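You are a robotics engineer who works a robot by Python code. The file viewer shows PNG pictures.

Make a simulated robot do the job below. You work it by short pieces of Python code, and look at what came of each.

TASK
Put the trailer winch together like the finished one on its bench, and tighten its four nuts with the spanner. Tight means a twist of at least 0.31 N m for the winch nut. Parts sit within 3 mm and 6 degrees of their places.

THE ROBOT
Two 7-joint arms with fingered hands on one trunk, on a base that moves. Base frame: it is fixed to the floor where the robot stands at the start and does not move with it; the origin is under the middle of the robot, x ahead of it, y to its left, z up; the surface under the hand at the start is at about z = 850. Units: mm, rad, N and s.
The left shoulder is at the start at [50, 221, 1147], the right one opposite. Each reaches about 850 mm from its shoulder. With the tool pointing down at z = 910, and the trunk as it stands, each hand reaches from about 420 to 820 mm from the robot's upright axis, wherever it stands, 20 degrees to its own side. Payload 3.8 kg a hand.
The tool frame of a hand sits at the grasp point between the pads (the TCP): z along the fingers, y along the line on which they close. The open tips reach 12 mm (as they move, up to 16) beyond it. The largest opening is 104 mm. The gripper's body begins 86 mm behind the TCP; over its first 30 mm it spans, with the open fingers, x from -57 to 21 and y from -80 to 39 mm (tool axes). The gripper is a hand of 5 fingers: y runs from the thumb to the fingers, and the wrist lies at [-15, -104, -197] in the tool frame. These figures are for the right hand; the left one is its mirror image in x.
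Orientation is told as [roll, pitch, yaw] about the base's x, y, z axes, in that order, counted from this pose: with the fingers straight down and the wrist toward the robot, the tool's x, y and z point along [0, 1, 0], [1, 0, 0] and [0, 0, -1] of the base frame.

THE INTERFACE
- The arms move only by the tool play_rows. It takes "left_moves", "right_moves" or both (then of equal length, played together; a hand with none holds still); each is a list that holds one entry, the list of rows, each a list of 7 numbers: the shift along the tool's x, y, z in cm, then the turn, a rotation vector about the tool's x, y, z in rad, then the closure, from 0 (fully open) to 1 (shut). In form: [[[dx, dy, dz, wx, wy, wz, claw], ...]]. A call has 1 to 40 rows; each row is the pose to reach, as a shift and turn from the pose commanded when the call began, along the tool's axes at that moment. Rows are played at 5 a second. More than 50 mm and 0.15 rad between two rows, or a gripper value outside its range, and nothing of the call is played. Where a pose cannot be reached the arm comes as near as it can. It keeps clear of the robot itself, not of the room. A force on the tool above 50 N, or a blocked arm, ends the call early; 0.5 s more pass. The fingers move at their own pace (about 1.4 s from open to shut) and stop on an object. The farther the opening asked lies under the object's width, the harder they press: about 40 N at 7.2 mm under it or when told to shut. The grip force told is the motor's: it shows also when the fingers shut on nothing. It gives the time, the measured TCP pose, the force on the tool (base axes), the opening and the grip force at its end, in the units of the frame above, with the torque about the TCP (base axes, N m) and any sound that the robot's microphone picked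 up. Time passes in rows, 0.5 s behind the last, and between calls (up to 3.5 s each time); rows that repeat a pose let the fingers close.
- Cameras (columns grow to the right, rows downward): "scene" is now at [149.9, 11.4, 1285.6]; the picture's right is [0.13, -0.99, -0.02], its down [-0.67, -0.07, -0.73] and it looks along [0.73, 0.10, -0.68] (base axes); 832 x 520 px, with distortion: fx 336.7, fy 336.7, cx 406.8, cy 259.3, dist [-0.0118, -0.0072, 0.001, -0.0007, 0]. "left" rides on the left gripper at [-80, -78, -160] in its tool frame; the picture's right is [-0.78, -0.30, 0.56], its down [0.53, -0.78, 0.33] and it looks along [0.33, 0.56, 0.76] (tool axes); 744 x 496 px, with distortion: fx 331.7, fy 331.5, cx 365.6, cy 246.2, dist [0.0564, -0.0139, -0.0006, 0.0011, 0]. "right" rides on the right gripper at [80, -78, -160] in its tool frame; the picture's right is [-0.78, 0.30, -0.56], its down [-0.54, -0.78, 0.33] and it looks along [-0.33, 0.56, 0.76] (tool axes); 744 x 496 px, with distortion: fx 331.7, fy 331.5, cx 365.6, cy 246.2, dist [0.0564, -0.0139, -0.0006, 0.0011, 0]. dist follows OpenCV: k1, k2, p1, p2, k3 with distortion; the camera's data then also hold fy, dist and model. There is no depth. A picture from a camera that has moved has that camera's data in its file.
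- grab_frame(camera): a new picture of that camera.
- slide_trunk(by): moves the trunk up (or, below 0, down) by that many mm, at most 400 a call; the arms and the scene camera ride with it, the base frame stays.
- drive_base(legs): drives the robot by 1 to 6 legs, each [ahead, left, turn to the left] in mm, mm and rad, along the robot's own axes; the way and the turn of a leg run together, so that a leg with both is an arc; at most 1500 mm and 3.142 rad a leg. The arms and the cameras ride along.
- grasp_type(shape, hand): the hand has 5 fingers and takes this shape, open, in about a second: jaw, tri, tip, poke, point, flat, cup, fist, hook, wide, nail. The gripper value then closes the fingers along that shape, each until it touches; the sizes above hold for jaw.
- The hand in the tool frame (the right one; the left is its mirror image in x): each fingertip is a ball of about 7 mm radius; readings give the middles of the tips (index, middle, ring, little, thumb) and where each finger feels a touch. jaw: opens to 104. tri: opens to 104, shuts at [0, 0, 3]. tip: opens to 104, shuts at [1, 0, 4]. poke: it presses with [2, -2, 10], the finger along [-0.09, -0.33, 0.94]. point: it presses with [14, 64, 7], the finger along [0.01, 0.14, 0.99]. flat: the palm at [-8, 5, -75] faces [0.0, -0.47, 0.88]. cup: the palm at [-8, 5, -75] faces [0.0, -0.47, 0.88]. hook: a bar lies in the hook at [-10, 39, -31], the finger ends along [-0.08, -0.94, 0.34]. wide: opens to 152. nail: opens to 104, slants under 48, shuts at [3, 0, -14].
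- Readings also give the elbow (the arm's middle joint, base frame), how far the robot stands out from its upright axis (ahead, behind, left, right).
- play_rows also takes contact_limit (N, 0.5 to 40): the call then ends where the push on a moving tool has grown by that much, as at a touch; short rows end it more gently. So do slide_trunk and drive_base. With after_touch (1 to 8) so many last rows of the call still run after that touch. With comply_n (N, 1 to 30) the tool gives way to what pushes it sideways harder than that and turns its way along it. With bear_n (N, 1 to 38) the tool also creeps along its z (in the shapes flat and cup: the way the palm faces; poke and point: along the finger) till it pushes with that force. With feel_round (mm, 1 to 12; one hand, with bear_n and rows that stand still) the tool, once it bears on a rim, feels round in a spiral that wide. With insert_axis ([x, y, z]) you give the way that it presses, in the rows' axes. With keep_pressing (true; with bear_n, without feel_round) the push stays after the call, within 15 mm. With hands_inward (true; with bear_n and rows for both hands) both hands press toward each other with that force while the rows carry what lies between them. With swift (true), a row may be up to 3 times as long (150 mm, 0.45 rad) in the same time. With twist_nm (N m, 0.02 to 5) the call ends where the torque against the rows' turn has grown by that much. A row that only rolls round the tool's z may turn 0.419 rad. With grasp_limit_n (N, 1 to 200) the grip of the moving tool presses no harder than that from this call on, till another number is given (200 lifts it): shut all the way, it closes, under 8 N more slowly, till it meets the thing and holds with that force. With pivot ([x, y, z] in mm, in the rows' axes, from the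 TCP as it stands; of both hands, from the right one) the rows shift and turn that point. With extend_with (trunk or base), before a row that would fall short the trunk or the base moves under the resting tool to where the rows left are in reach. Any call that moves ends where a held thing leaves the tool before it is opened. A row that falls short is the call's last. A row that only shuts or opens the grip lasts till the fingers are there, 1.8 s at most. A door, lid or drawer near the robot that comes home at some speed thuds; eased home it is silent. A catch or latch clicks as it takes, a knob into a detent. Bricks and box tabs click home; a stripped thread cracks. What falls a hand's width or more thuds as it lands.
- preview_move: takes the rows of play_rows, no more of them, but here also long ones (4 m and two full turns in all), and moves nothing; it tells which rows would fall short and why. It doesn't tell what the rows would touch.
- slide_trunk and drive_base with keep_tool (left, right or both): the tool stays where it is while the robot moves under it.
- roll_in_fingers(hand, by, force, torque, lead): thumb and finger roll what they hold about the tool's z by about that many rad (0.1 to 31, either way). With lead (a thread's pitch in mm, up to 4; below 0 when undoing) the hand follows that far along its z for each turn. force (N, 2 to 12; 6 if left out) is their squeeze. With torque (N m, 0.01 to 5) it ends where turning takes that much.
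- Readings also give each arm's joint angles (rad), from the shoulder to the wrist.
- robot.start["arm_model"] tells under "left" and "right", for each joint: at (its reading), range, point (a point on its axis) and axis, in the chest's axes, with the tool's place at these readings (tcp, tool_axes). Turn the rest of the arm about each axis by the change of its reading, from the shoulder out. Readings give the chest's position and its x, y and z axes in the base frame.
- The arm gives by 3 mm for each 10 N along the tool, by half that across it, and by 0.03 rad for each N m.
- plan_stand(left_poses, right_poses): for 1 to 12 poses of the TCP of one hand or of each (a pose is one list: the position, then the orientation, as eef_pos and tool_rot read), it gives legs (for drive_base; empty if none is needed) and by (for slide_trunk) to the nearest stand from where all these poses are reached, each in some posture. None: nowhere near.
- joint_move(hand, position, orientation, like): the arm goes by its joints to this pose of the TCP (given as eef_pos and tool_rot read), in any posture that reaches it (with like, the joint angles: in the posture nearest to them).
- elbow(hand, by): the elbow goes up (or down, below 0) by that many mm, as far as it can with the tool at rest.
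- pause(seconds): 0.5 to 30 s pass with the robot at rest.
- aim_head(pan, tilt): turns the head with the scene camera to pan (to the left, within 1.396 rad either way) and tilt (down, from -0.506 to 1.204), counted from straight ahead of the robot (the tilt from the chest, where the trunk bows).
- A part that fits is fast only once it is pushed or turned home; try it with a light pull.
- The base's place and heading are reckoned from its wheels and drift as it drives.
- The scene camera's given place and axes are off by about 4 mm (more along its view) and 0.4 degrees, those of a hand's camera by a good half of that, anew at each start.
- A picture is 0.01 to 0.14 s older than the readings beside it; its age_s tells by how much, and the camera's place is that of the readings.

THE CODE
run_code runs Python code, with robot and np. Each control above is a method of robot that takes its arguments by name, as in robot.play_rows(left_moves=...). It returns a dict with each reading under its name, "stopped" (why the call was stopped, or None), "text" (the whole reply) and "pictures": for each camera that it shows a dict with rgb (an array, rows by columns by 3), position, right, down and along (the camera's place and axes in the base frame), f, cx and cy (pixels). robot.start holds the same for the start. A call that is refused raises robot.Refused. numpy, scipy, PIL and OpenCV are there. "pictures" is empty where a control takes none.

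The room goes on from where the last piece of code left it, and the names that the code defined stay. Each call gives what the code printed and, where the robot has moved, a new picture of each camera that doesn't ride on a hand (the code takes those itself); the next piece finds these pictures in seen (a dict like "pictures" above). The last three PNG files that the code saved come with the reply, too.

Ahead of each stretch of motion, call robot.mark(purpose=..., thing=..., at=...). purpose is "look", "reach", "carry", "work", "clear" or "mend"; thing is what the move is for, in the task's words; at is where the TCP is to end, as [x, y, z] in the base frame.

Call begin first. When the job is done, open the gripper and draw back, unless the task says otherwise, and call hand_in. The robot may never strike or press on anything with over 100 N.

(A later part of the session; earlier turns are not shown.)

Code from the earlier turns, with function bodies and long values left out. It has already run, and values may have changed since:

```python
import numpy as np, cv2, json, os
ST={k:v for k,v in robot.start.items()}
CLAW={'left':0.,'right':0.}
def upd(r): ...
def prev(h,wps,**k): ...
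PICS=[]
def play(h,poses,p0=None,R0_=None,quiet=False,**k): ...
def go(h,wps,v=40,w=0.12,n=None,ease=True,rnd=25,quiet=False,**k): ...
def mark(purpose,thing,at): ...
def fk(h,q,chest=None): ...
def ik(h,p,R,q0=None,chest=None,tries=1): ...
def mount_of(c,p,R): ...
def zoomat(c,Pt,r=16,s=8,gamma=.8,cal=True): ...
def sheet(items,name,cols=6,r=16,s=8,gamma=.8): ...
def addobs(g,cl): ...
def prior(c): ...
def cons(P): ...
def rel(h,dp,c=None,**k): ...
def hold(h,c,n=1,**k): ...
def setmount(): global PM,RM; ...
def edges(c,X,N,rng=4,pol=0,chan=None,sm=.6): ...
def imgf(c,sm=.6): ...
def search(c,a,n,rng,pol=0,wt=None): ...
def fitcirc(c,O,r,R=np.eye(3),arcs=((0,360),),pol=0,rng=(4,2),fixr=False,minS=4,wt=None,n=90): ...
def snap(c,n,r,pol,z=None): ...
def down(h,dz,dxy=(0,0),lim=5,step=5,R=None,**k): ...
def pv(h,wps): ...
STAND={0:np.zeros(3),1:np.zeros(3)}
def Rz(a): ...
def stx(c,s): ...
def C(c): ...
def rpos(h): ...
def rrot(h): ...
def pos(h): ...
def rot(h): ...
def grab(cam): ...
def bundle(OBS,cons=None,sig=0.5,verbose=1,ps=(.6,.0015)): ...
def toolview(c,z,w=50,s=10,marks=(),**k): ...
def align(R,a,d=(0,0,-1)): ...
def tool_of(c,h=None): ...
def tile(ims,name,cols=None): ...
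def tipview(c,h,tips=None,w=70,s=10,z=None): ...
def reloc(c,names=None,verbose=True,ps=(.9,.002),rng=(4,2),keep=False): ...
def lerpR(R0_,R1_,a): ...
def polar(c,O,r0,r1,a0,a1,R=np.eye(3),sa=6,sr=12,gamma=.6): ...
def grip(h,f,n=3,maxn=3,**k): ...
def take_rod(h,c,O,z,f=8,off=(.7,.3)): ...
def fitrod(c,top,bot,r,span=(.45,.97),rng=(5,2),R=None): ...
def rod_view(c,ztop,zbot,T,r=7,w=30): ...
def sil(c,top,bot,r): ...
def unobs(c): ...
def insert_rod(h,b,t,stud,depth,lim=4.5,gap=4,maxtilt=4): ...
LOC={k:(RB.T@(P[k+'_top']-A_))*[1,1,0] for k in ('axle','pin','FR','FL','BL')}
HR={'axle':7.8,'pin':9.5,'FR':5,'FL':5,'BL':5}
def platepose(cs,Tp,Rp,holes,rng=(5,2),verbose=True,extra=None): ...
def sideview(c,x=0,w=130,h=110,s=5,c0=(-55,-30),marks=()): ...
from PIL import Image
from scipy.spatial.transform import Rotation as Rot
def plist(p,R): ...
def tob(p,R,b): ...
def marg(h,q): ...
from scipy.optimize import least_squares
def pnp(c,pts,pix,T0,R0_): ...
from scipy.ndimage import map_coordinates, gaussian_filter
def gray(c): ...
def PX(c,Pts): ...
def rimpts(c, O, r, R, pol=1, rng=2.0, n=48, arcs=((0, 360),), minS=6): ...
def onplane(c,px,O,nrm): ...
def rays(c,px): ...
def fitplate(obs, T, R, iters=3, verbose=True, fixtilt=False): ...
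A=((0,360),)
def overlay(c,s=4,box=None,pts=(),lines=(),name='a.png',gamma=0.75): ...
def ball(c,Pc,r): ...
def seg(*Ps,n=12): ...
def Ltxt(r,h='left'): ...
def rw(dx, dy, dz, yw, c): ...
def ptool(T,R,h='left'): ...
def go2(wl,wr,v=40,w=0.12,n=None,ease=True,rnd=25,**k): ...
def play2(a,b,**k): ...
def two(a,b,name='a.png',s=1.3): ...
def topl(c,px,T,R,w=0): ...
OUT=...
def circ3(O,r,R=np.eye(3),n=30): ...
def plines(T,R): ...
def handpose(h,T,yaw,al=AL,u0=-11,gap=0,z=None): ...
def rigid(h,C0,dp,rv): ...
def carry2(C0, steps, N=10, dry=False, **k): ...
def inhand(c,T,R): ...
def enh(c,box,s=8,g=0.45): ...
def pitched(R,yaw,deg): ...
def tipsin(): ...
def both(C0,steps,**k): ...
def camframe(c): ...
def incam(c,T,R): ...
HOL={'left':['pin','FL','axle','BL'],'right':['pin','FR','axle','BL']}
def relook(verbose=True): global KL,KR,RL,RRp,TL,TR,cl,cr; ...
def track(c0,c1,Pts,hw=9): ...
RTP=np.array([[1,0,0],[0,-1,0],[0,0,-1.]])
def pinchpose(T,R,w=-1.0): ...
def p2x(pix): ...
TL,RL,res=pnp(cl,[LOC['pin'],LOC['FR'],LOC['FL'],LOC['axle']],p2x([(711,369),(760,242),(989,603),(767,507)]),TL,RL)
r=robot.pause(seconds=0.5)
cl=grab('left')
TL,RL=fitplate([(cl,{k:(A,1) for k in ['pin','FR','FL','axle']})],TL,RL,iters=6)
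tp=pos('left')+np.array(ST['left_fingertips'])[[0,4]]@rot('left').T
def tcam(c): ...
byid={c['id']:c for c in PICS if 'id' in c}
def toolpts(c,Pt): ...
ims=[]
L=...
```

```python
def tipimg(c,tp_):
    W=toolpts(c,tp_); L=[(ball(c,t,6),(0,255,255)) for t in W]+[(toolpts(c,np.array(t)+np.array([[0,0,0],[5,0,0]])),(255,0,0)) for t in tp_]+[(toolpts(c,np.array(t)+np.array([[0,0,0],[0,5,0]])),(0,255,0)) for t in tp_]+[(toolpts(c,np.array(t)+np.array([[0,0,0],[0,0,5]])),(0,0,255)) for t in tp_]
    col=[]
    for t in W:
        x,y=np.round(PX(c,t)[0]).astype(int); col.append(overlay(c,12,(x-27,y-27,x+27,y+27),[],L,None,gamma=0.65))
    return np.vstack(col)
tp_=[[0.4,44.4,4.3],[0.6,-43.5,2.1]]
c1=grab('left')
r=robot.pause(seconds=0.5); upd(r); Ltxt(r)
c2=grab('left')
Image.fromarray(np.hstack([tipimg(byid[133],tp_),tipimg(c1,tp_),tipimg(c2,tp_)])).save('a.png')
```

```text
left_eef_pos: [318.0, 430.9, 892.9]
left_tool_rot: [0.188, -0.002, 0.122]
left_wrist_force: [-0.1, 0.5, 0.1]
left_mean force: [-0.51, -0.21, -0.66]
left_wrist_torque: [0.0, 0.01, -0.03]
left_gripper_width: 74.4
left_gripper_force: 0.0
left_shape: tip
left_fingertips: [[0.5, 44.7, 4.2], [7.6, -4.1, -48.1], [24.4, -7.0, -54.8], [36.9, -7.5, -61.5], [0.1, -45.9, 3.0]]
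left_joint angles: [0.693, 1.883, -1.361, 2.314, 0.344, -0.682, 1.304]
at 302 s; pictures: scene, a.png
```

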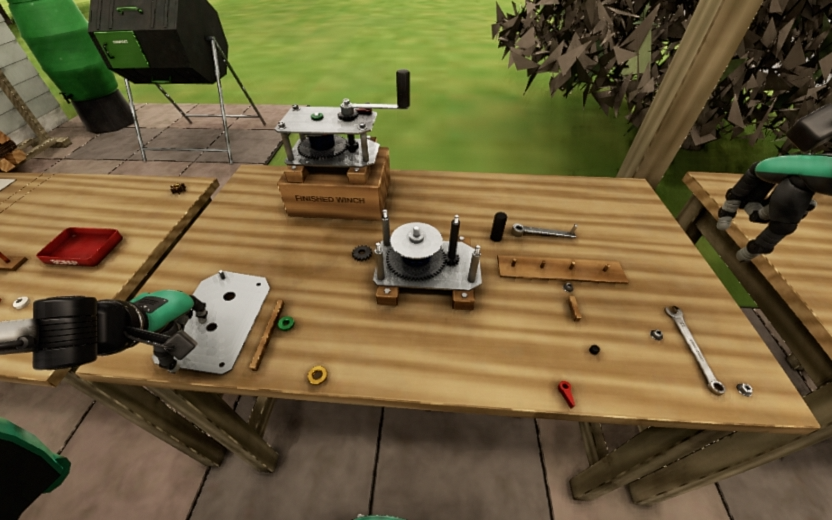

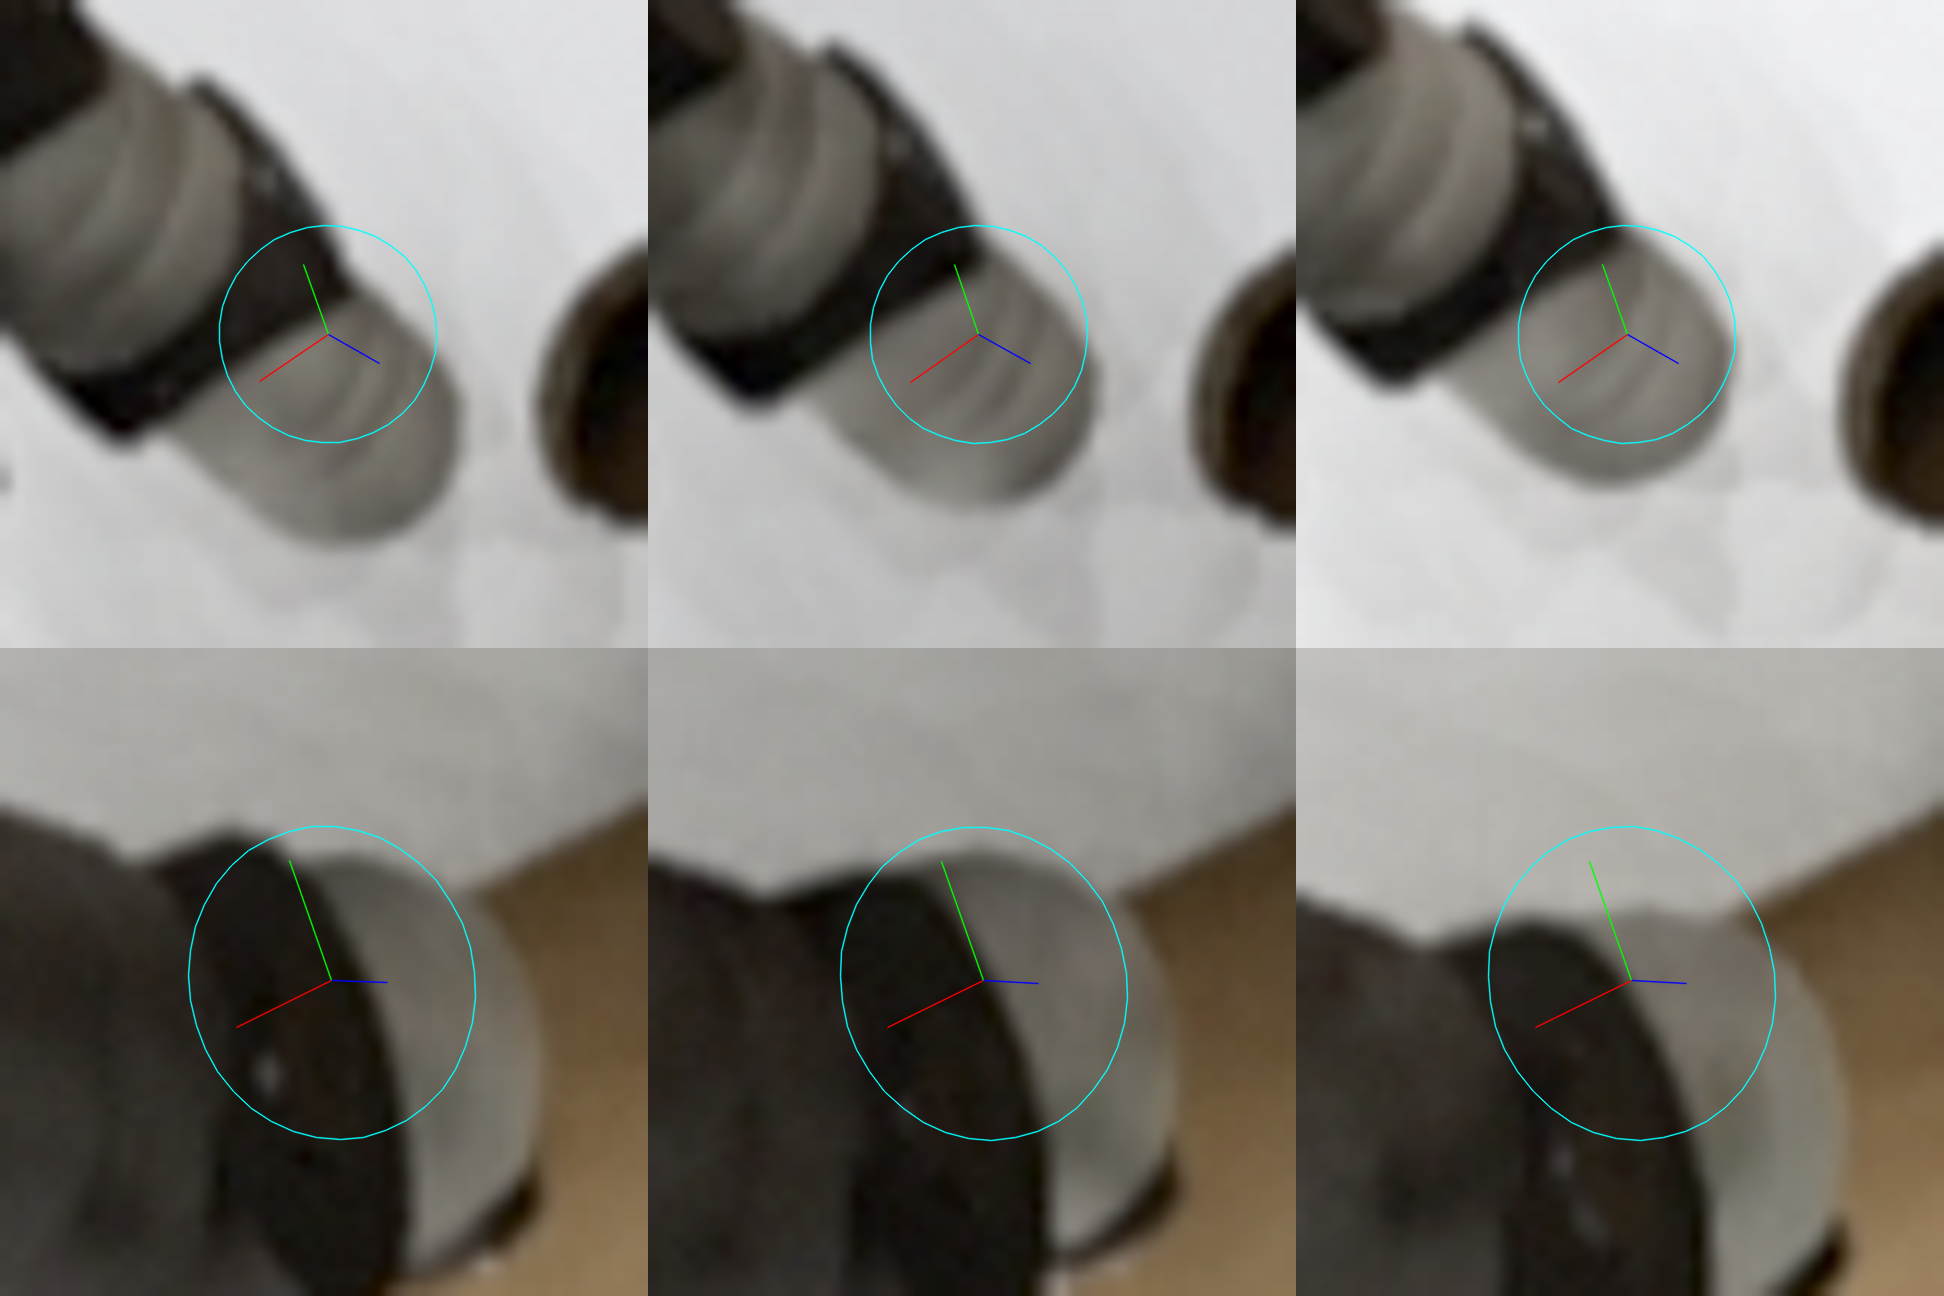

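```python
cl=c2
TL,RL=fitplate([(cl,{k:(A,1) for k in ['pin','FR','FL','axle']})],TL,RL,iters=4)
I_=np.array([1.0,43.3,4.2]); Rg=RL@RTP
pg=TL+RL@np.array([0,1.2,9])-Rg@I_
mark('reach','top plate',pg-RL[:,2]*14)
r=go('left',[(pg,Rg,0.27)],n=3)
cl=grab('left')
TL,RL=fitplate([(cl,{k:(A,1) for k in ['pin','FR','FL']})],TL,RL,iters=5)
tp=toolpts(cl,[I_,(-0.5,-47,3)]); print(((tp-TL)@RL).round(1),ST['left_fingertips'])
overlay(cl,7,(300,200,520,440),[],plines(TL,RL)+[(ball(cl,t,6.2),(0,255,255)) for t in tp],'a.png',gamma=0.7)
```

```text
plate [360.23 430.64 867.24] [ 0.33 -9.24 96.89] rms 0.16 [('pin', 48), ('FR', 48), ('FL', 48), ('axle', 48)] dr -0.06
left t 303.1 pos [314.6, 423.2, 881.5] rot [9.3 0.5 7. ] F [0.3, 0.1, 0.2] T [-0.04, 0.01, 0.0] w 74.5 g 0.1 stopped None
   | left joints allow a turn about the tool's z of: [0.524, -2.094]
plate [359.36 428.97 870.84] [ 1.03 -8.72 97.02] rms 0.16 [('pin', 48), ('FR', 48), ('FL', 48)] dr -0.12
[[ 1.3  2.1  6.4]
 [-0.1 92.4  7. ]] [[0.5, 44.7, 4.2], [7.6, -4.1, -48.1], [24.4, -7.0, -54.8], [36.9, -7.5, -61.5], [0.1, -45.9, 3.0]]
at 303 s; pictures: scene, a.png
```

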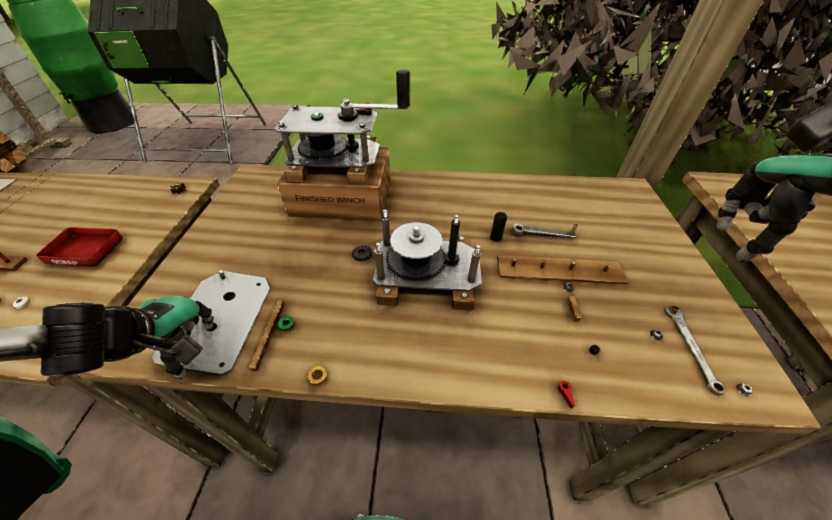

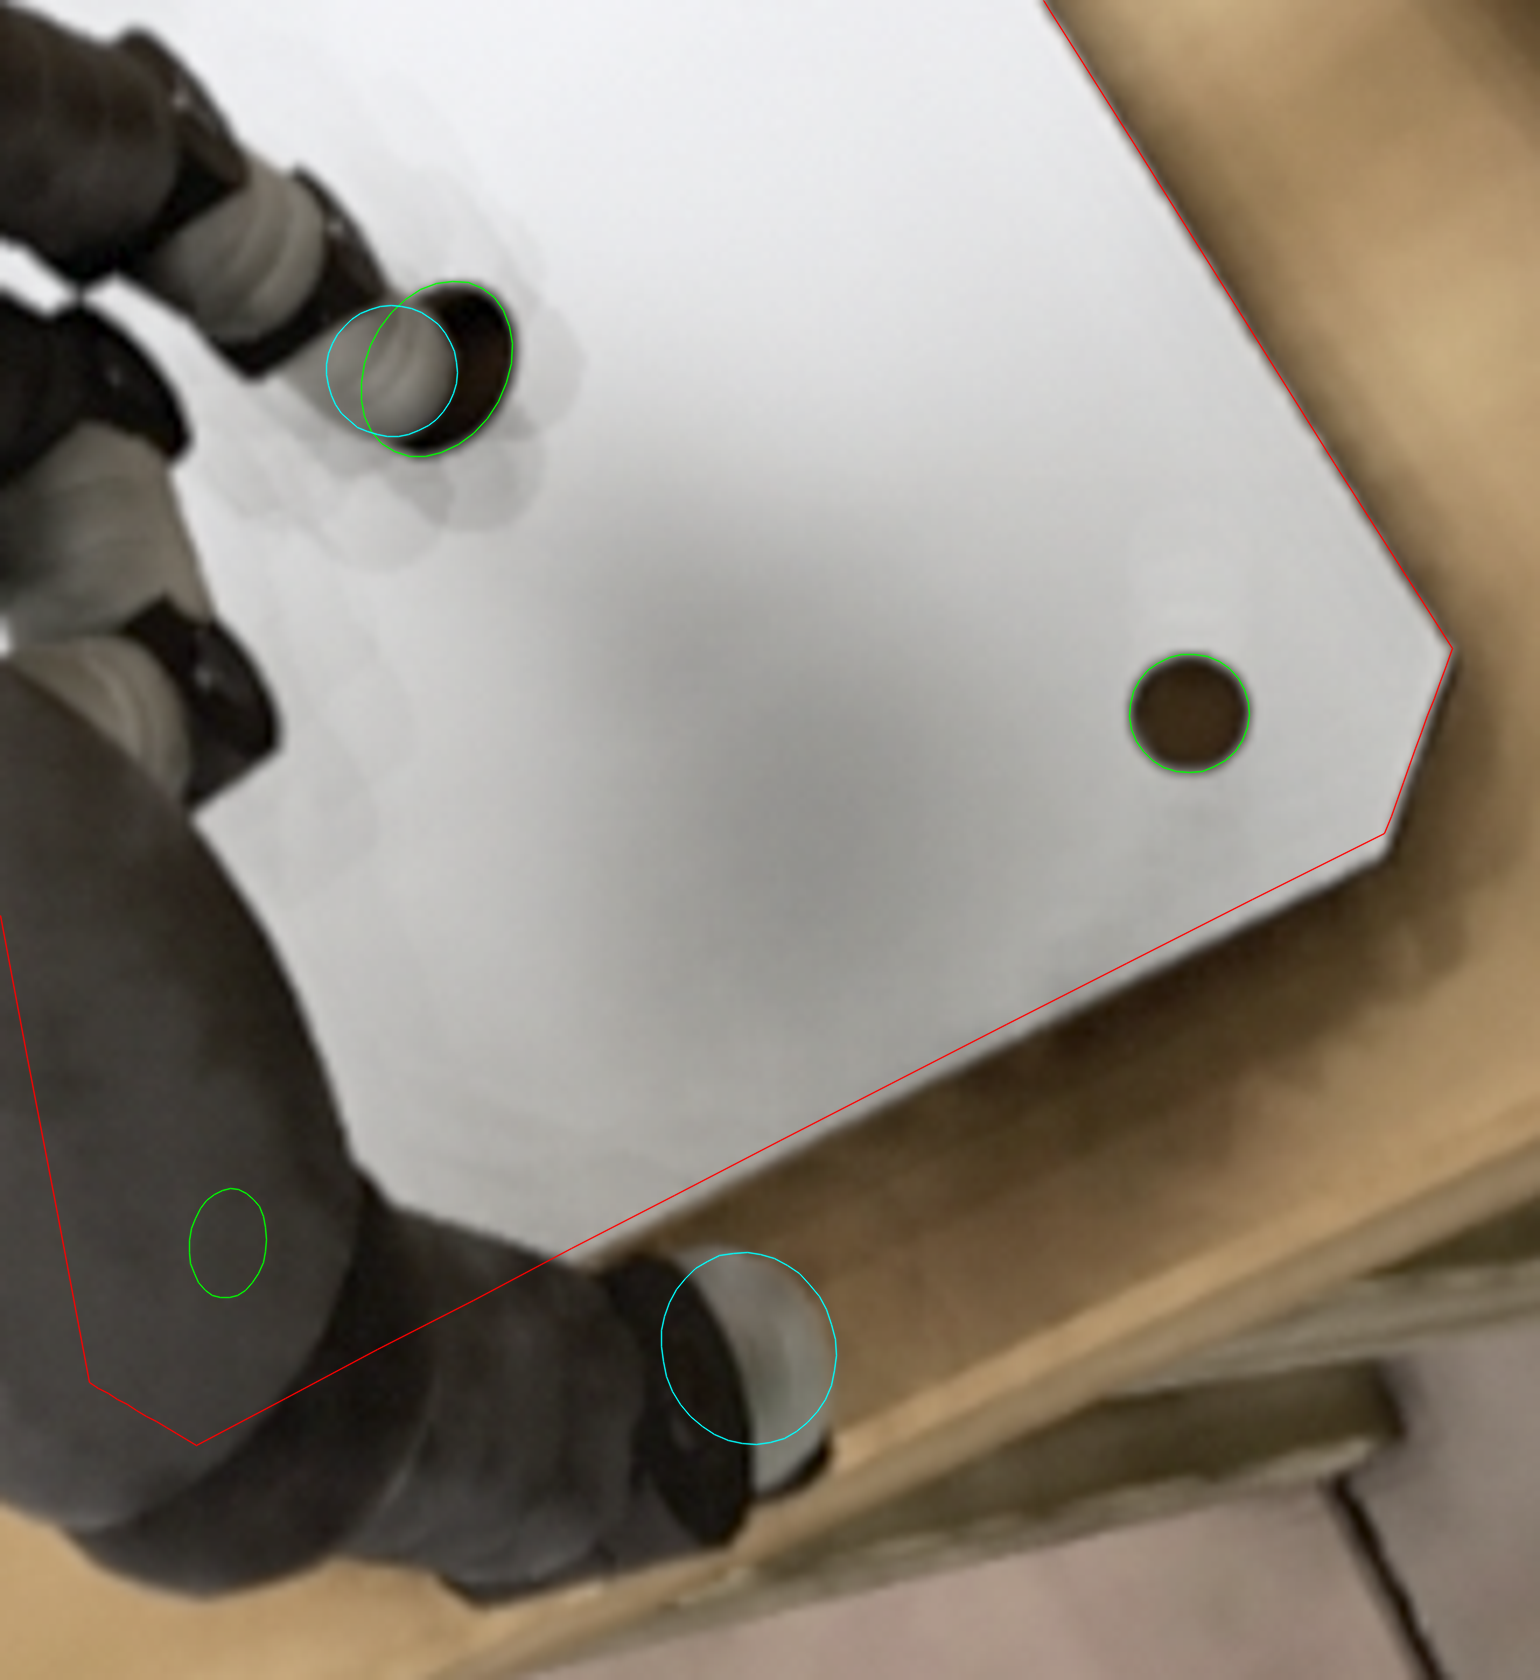

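```python
TL=np.array([360.23,430.64,867.24]); RL=Rot.from_euler('xyz',[0.33,-9.24,96.89],degrees=True).as_matrix()
p0=pos('left'); ps=[(p0+RL@np.array([-0.4*min(1,t*2),1.0*t,-15.5*t]),rot('left'),0.27) for t in np.linspace(0.2,1,5)]
r=play('left',ps,contact_limit=4)
print(r['left_fingertips'],r.get('left_touch'), RL.T@(pos('left')-p0))
cl=grab('left')
overlay(cl,7,(300,200,520,440),[],[],'a.png',gamma=0.7)
```

```text
left t 304.6 pos [313.1, 425.7, 865.6] rot [9.3 0.5 7. ] F [0.9, 0.9, 0.9] T [0.01, 0.0, 0.0] w 75.0 g 0.0 stopped None
   | left_touch: [[0.4, 40.6, 3.9], -, -, -, -]
   | left joints allow a turn about the tool's z of: [0.524, -2.094]
[[0.1, 46.5, 3.3], [7.6, -4.1, -48.1], [24.4, -7.0, -54.8], [36.9, -7.5, -61.5], [0.1, -45.9, 3.0]] [[0.4, 40.6, 3.9], None, None, None, None] [  0.07   1.09 -16.13]
at 305 s; pictures: scene, a.png
```

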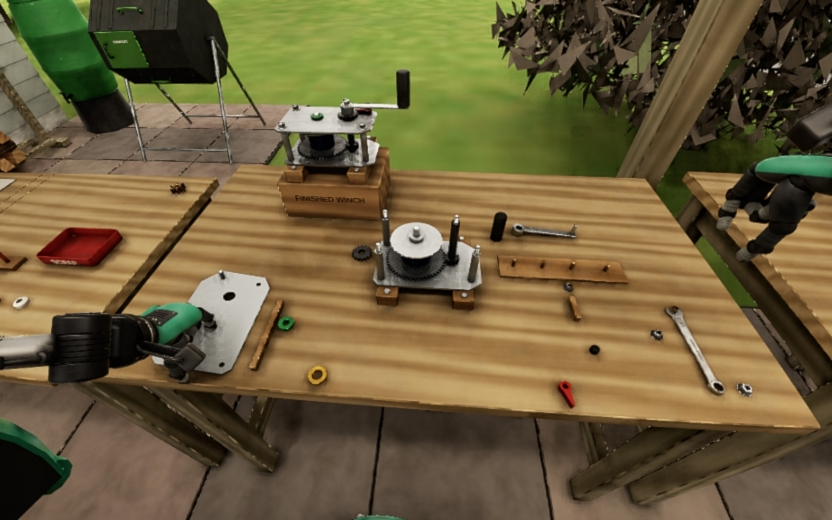

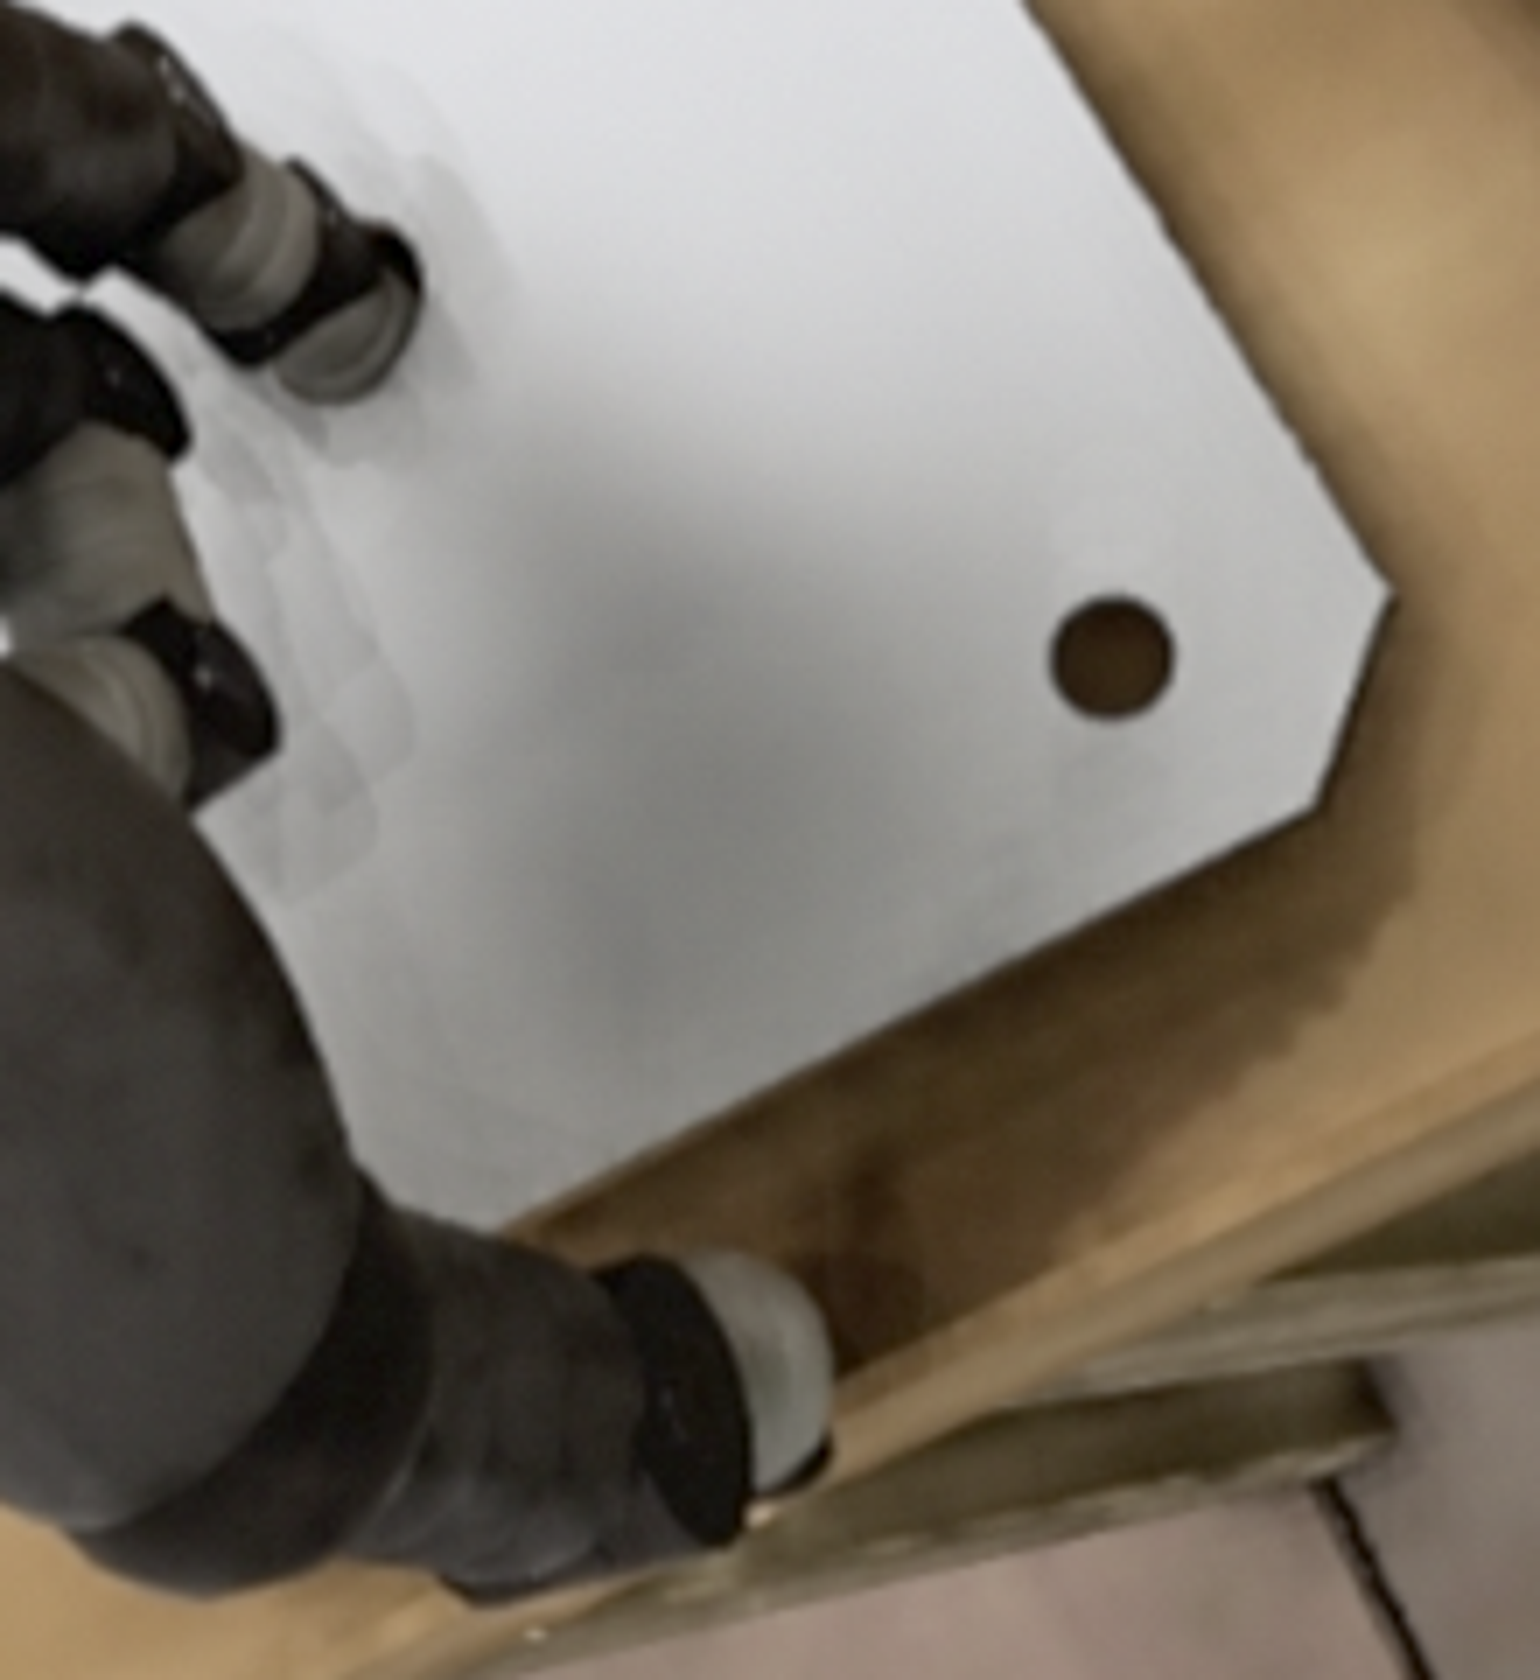

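```python
rows=[[0,0.15,0.1,0,0,0,0.33],[0,0.25,0.17,0,0,0,0.42]]+[[0,0.25,0.17,0,0,0,0.6]]*4
r=robot.play_rows(left_moves=[rows],grasp_limit_n=35); upd(r); CLAW['left']=0.6; Ltxt(r)
cl=grab('left')
HOL['left']=['pin','FR','FL']
TL,RL=fitplate([(cl,{k:(A,1) for k in HOL['left']})],TL,RL,iters=6)
K0=incam(cl,TL,RL); ca=cl
overlay(cl,2,None,[],plines(TL,RL),'a.png',gamma=0.8)
```

```text
left_eef_pos: [316.7, 423.3, 863.2]
left_tool_rot: [0.161, 0.014, 0.12]
left_wrist_force: [0.0, -2.9, -0.6]
left_mean force: [-1.51, 1.73, 2.48]
left_wrist_torque: [0.03, 0.17, -0.22]
left_gripper_width: 53.7
left_gripper_force: 35.0
left_shape: tip
left_fingertips: [[-6.3, 43.0, 4.3], [8.2, -2.8, -57.7], [25.3, -6.4, -64.9], [36.9, -6.4, -70.7], [-1.3, -35.2, 3.1]]
left_touch: [[-7.5, 40.9, 1.6], -, -, -, [-2.1, -30.4, 1.9]]
left_joint angles: [0.679, 1.81, -1.408, 2.262, 0.272, -0.667, 1.361]
left joints allow a turn about the tool's z of: [0.349, -2.094]
plate [ 305.86  366.2  1005.69] [-27.87  35.42  91.13] rms 0.0 [('FL', 6)] dr 0.0
at 306 s; pictures: scene, a.png
```

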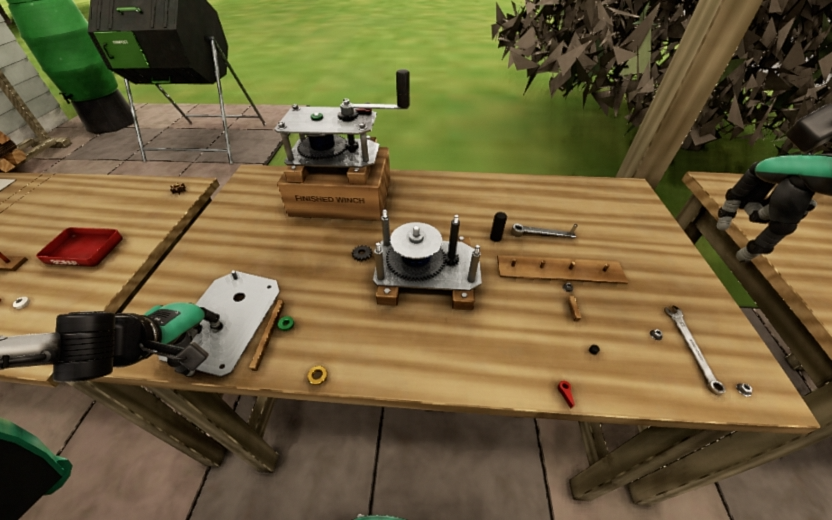

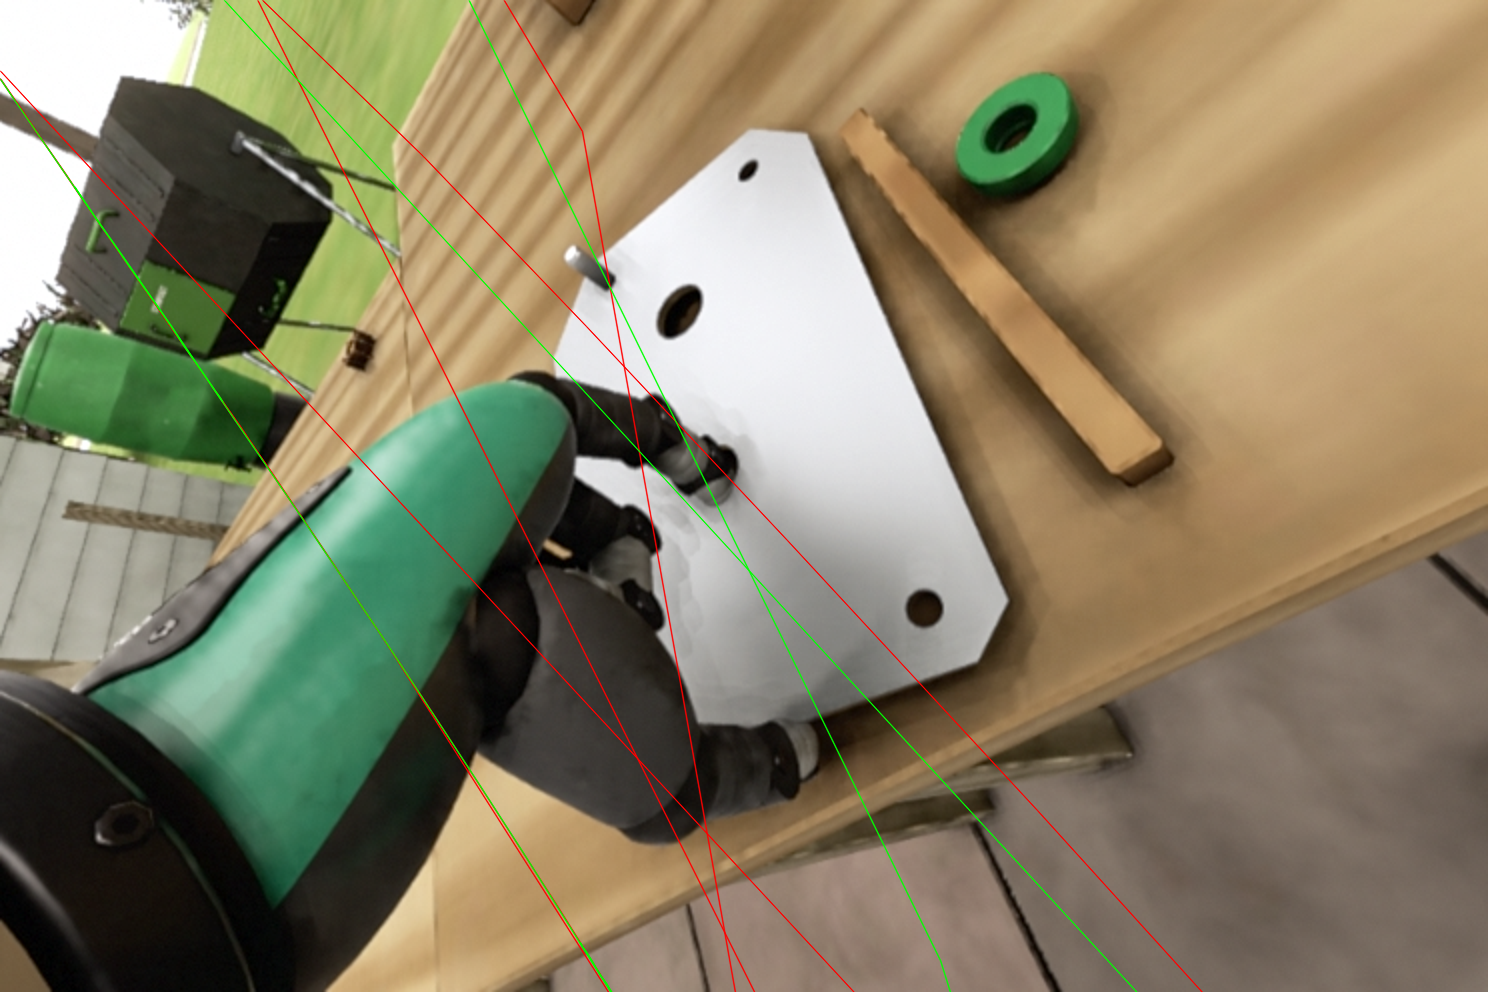

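```python
def linepts(c,a,b,T,R,n=24,rng=2.0,minS=12,t0=0.08,t1=0.92):
    g=gaussian_filter(gray(c),0.5); a=np.array(a,float); b=np.array(b,float); d=(b-a)/np.linalg.norm(b-a); nr=np.array([-d[1],d[0],0]); 
    if nr@(a-np.array([0,-25,0]))<0: nr=-nr
    out=[]
    for t in np.linspace(t0,t1,n):
        s=np.linspace(-rng,rng,33); px=PX(c,T+(a+t*(b-a)+np.outer(s,nr))@R.T)
        if px.min()<1 or px[:,0].max()>g.shape[1]-2 or px[:,1].max()>g.shape[0]-2: continue
        v=map_coordinates(g,[px[:,1],px[:,0]],order=3,prefilter=False); dv=-np.gradient(v)
        if v[0]-v[-1]<minS or v[0]<110: continue
        w=np.clip(dv-0.5*dv.max(),0,None); out.append(T+R@(a+t*(b-a)+nr*(w*s).sum()/w.sum()))
    return (PX(c,np.array(out)) if out else np.zeros((0,2))),nr
# refine the outline from three pictures that show all five holes
for cid,T0,R0g in ((101,[354.8,502.33,865.34],[-0.1,7.71,97.09]),(103,[355.06,502.48,866.94],[-0.24,7.46,97.09]),(107,[354.82,508.43,864.93],[0.05,7.31,97.27]),(106,[355.38,502.75,865.8],[-0.2,7.65,97.19])):
    c=byid[cid]; T0=np.array(T0); R0g=Rot.from_euler('xyz',R0g,degrees=True).as_matrix(); s=''
    for i in range(8):
        px,nr=linepts(c,OUT[i],OUT[i+1],T0,R0g,rng=3)
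        if len(px)<8: s+=' | -'; continue
        Q=np.array([topl(c,p,T0,R0g) for p in px]); e=(Q-OUT[i])@nr; tt=(Q-OUT[i])@(OUT[i+1]-OUT[i])/np.sum((OUT[i+1]-OUT[i])**2)
        k=np.polyfit(tt,e,1); s+=f' | {k[1]:.1f},{k[0]+k[1]:.1f}({len(px)})'
    print(cid,s)
TL,RL,res=pnp(cl,[LOC['pin'],LOC['FR'],LOC['FL'],OUT[3],OUT[4],OUT[5],(31,-112,19)],p2x([(680,311),(748,170),(924,608),(750,129),(807,133),(1008,601),(572,254)]),np.array([362,424,868.]),Rot.from_euler('xyz',[0,-9,92],degrees=True).as_matrix()); print(res.round(1),TL,Rot.from_matrix(RL).as_euler('xyz',degrees=True))
```

```text
101  | -0.1,-0.0(24) | -0.7,1.9(22) | -0.4,-0.3(24) | -0.6,-0.3(24) | -0.0,0.1(24) | - | 1.2,1.5(20) | 0.3,0.3(24)
103  | -0.1,-0.2(24) | -0.9,1.9(23) | -0.4,-0.2(24) | -0.5,-0.2(24) | -0.0,0.1(23) | - | 1.2,1.6(20) | 0.5,0.1(24)
107  | 0.1,0.2(24) | -0.3,0.1(24) | -0.3,-0.1(24) | -0.4,-0.0(24) | -0.0,0.1(17) | - | 1.0,1.4(11) | 0.8,0.3(24)
106  | 0.0,0.0(24) | 0.0,0.3(21) | - | - | -0.0,0.0(19) | 0.1,0.4(24) | 1.4,1.4(24) | 0.5,0.2(24)
[-0.6  0.1  0.   0.4  0.3  0.3  0.5 -1.   0.1  0.3 -0.2 -0.4 -0.   0.3] [363.65 419.03 865.93] [ 0.79 -7.49 88.71]
at 306 s; pictures: none, as the robot has not moved
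```

```python
OUT=np.array([(66.3,70.5,0),(66.3,-95,0),(39.7,-129.2,0),(-48.2,-129.2,0),(-66.3,-105,0),(-66.3,70.5,0),(-55.5,80.3,0),(55.5,80.3,0),(66.3,70.5,0)])
def fitplate2(c,holes,edges,T,R,iters=4,verbose=True):
    for it in range(iters):
        E=[];F=[]
        for k in holes:
            px=rimpts(c,T+R@LOC[k],HR[k],R,pol=1)
            if len(px)>10: E.append((k,*rays(c,px)))
        for i,t0,t1 in edges:
            px,nr=linepts(c,OUT[i],OUT[i+1],T,R,t0=t0,t1=t1)
            if len(px)>4: F.append((i,nr,*rays(c,px)))
        def f(x):
            Rn=Rot.from_rotvec(x[3:6]).as_matrix()@R; Tn=T+x[:3]; res=[]
            for k,o,D in E:
                t=((Tn-o)@Rn[:,2])/(D@Rn[:,2]); Q=(o+D*t[:,None]-Tn)@Rn-LOC[k]; res.append(np.hypot(Q[:,0],Q[:,1])-HR[k]-x[6])
            for i,nr,o,D in F:
                t=((Tn-o)@Rn[:,2])/(D@Rn[:,2]); Q=(o+D*t[:,None]-Tn)@Rn-OUT[i]; res.append(0.8*(Q@nr))
            res.append([x[6]*3]); res.append(x[:3]*0.01); res.append(x[3:6]*0.5); return np.concatenate(res)
        s=least_squares(f,np.zeros(7),x_scale=[1,1,1,.01,.01,.01,1],loss='soft_l1',f_scale=0.3)
        T=T+s.x[:3]; R=Rot.from_rotvec(s.x[3:6]).as_matrix()@R
    if verbose: print('plate',T.round(2),Rot.from_matrix(R).as_euler('xyz',degrees=True).round(2),'rms',np.sqrt(np.mean(s.fun**2)).round(2),[(e[0],len(e[2])) for e in E],[(e[0],len(e[3])) for e in F])
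    return T,R
EDG=[(2,0.3,0.95),(3,0.1,0.9),(4,0.03,0.97),(5,0.1,0.9),(6,0.03,0.35),(1,0.1,0.6)]
TL,RL=fitplate2(cl,HOL['left'],EDG,TL,RL)
KL0=KL=incam(cl,TL,RL)
tch=toolpts(cl,[[-7.5,40.9,1.6],[-2.1,-30.4,1.9]]); print('touches in plate',((tch-TL)@RL).round(1))
def look1(show_=True):
    global cl,TL,RL,KL
    cl=grab('left'); o,M=camframe(cl); TL,RL=fitplate2(cl,HOL['left'],EDG,o+M@KL[0],M@KL[1],iters=6); Kp=KL; KL=incam(cl,TL,RL)
    for nm,K0 in (('since grip',KL0),('since last',Kp)):
        print(nm,'hole/end slip',[(K0[1].T@((KL[0]+KL[1]@np.array([0,v,-4]))-(K0[0]+K0[1]@np.array([0,v,-4])))).round(2).tolist() for v in (9,80)],'turn',np.degrees(Rot.from_matrix(K0[1].T@KL[1]).as_rotvec()).round(2))
    if show_: overlay(cl,2,None,[],plines(TL,RL),'a.png',gamma=0.8)
p0,R0=pos('left'),rot('left')
mark('carry','top plate',p0+[0,0,20])
r=play('left',[(p0+[0,0,z],R0,0.6) for z in (2,5,9,14,18,20,20)]); print(r['left_fingertips'],r.get('left_mean force'))
look1()
```

```text
plate [363.27 418.64 866.92] [ 1.26 -7.06 88.82] rms 0.12 [('pin', 48), ('FR', 48), ('FL', 48)] [(2, 24), (3, 24), (4, 24), (5, 24), (6, 11), (1, 24)]
touches in plate [[ 0.6  5.2 -7.1]
 [-3.6 76.5 -6.4]]
left t 308.2 pos [317.5, 426.1, 882.4] rot [ 9.5 -0.3  6.8] F [0.9, 0.2, -1.7] T [0.08, -0.49, -0.08] w 45.6 g 22.3 stopped None
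   | left_touch: [[-0.9, 37.5, -15.0], -, -, -, [-1.8, -29.6, -34.1]]
   | left joints allow a turn about the tool's z of: [0.524, -2.094]
[[-0.4, 32.6, 1.2], [8.2, -2.8, -57.7], [24.9, -4.2, -66.2], [36.7, -6.3, -70.6], [-2.6, -21.5, 0.5]] None
plate [324.19 368.78 966.72] [ 59.81 -22.32  60.43] rms 0.43 [('FR', 20), ('FL', 20)] [(3, 5), (4, 11)]
since grip hole/end slip [[-40.11, 38.83, 95.3], [-36.34, 10.43, 151.97]] turn [ 50.88 -27.45 -17.14]
since last hole/end slip [[-40.11, 38.83, 95.3], [-36.34, 10.43, 151.97]] turn [ 50.88 -27.45 -17.14]
at 308 s; pictures: scene, a.png
```

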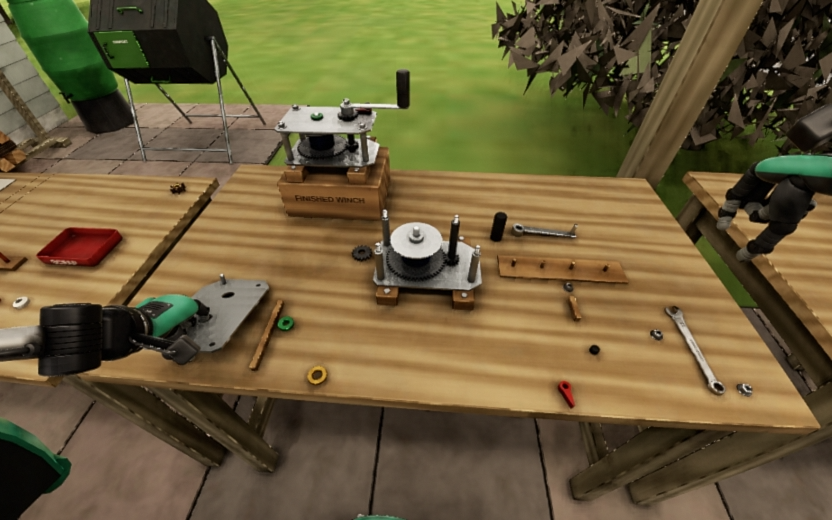

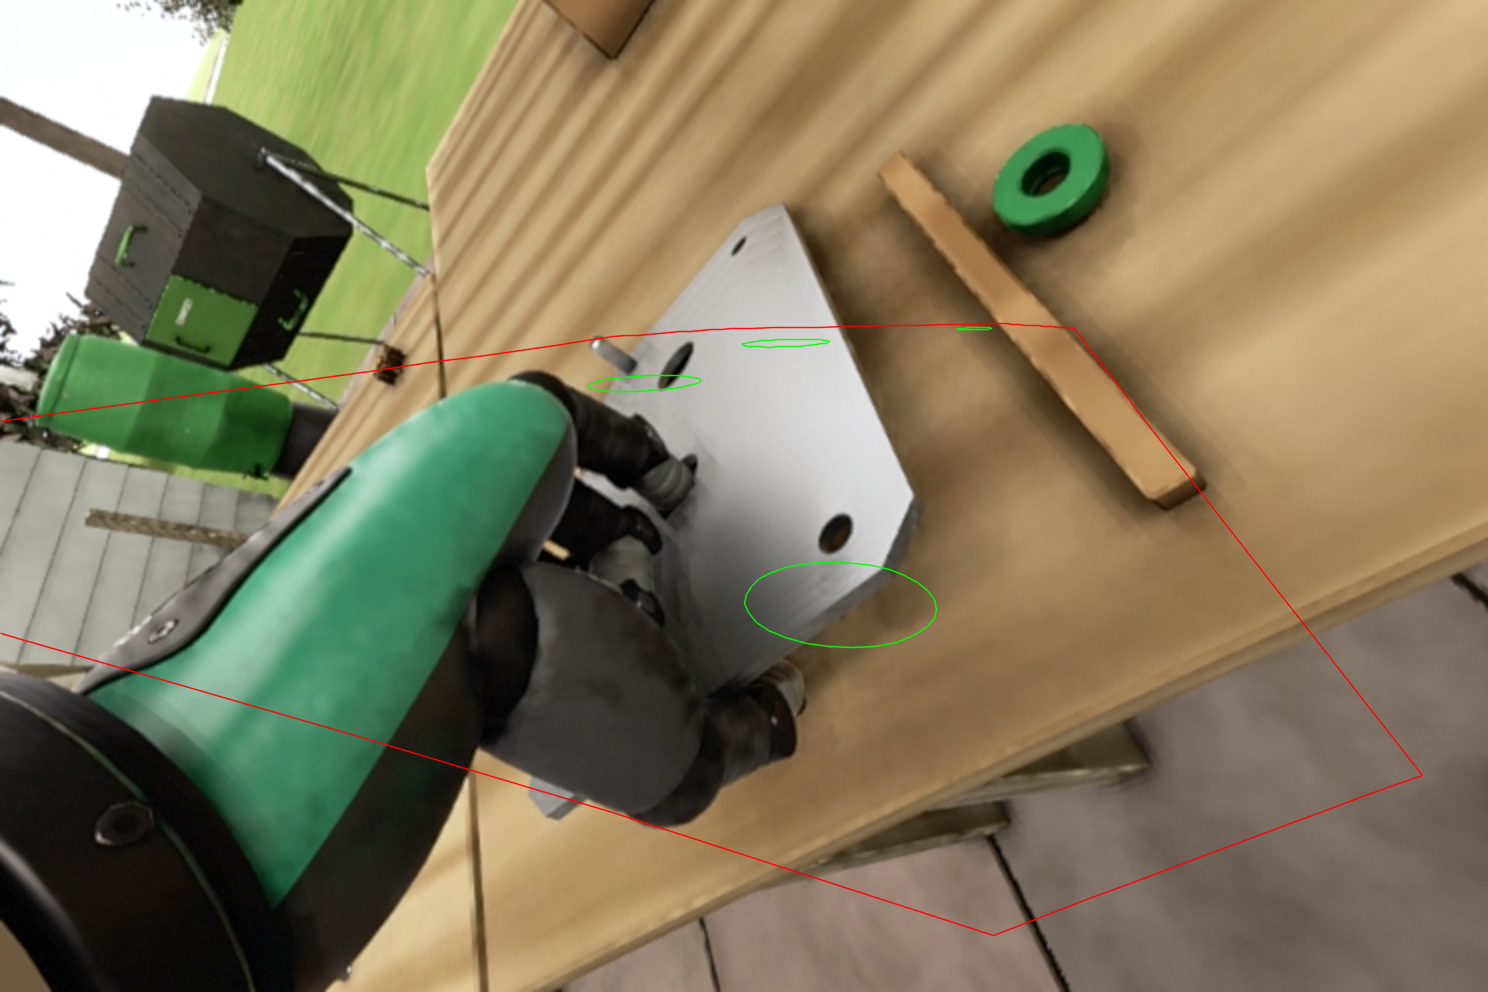

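```python
print(ST['text'])
TL,RL,res=pnp(cl,[LOC['pin'],LOC['FR'],LOC['FL'],OUT[4],OUT[5],OUT[6],(31,-112,19)],p2x([(676,365),(739,246),(835,533),(783,203),(914,494),(884,567),(597,345)]),np.array([362,424,895.]),Rot.from_euler('xyz',[15,-9,95],degrees=True).as_matrix()); print(res.round(1),TL,Rot.from_matrix(RL).as_euler('xyz',degrees=True))
TL,RL=fitplate2(cl,HOL['left'],[(4,0.03,0.97),(2,0.3,0.95),(3,0.1,0.9)],TL,RL)
for u,v in ((-66,-105),(-48,-129),(40,-129),(66,-95),(-66,70),(66,70)): print((u,v),(TL+RL@np.array([u,v,-4])).round(1))
W=toolpts(cl,[[-0.9,37.5,-15],[-1.8,-29.6,-34.1],[-0.4,32.6,1.2],[-2.6,-21.5,0.5]]); print(((W-TL)@RL).round(1))
print('plate in tool',np.degrees(Rot.from_matrix((rot('left')@RTP.T).T@RL).as_rotvec()))
overlay(cl,2,None,[],plines(TL,RL),'a.png',gamma=0.7)
overlay(grab('scene'),8,(120,260,300,380),[],[],'b.png',gamma=0.7)
```

```text
time: 308.2
left_eef_pos: [317.5, 426.1, 882.4]
left_tool_rot: [0.166, -0.006, 0.118]
left_wrist_force: [0.9, 0.2, -1.7]
left_wrist_torque: [0.08, -0.49, -0.08]
left_gripper_width: 45.6
left_gripper_force: 22.3
left_shape: tip
left_fingertips: [[-0.4, 32.6, 1.2], [8.2, -2.8, -57.7], [24.9, -4.2, -66.2], [36.7, -6.3, -70.6], [-2.6, -21.5, 0.5]]
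left_touch: [[-0.9, 37.5, -15.0], -, -, -, [-1.8, -29.6, -34.1]]
left_joint angles: [0.689, 1.862, -1.386, 2.3, 0.298, -0.66, 1.346]
left_elbow: [-7.0, 508.0, 1293.1]
right_eef_pos: [497.5, -325.9, 1098.7]
right_tool_rot: [0.014, 0.005, 0.007]
right_wrist_force: [-0.3, 0.1, -0.1]
right_wrist_torque: [-0.02, 0.0, 0.03]
right_gripper_width: 41.7
right_gripper_force: 0.0
right_shape: tip
right_fingertips: [[0.4, 28.6, 3.6], [-8.8, -4.1, -47.1], [-25.2, -7.1, -54.7], [-36.7, -7.7, -61.5], [-0.2, -30.1, 4.7]]
right_joint angles: [1.319, 1.354, -1.094, 1.965, 1.232, -1.222, 0.62]
right_elbow: [109.0, -501.9, 1232.9]
left joints allow a turn about the tool's z of: [0.524, -2.094]
trunk travel left (down, up): [-324.0, 133.0]
robot x, y, heading: [-4.6, -0.1, 0.0]
stands out: [551.0, 319.0, 574.0, 570.0]
chest position: [-17.4, 0.3, 1249.2]
chest axes: [[0.9987, -0.0001, -0.0511], [0.0001, 1.0, 0.0], [0.0511, 0.0, 0.9987]]
head pan, tilt: [0.199, 0.75]
[-0.1  0.6  0.1  0.3  0.4 -0.3 -0.  -0.6  0.3  0.4 -0.6 -0.3 -0.1 -0.2] [362.58 427.42 896.93] [18.82  0.06 98.59]
plate [362.82 427.7  896.97] [18.68 -0.06 98.49] rms 0.24 [('pin', 48), ('FR', 48), ('FL', 48)] [(4, 24), (2, 23), (3, 24)]
(-66, -105) [469.7 377.  859.5]
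(-48, -129) [489.5 398.1 851.8]
(40, -129) [476.5 485.2 851.9]
(66, -95) [440.8 506.1 862.8]
(-66, 70) [305.7 352.4 915.5]
(66, 70) [286.2 483.  915.7]
[[ -0.4   6.8  -2.3]
 [ -2.2  76.5  -6.4]
 [  2.8   6.2 -18.9]
 [  2.3  57.5 -36.1]]
plate in tool [19.12  9.65  0.17]
at 308 s; pictures: a.png, b.png
```

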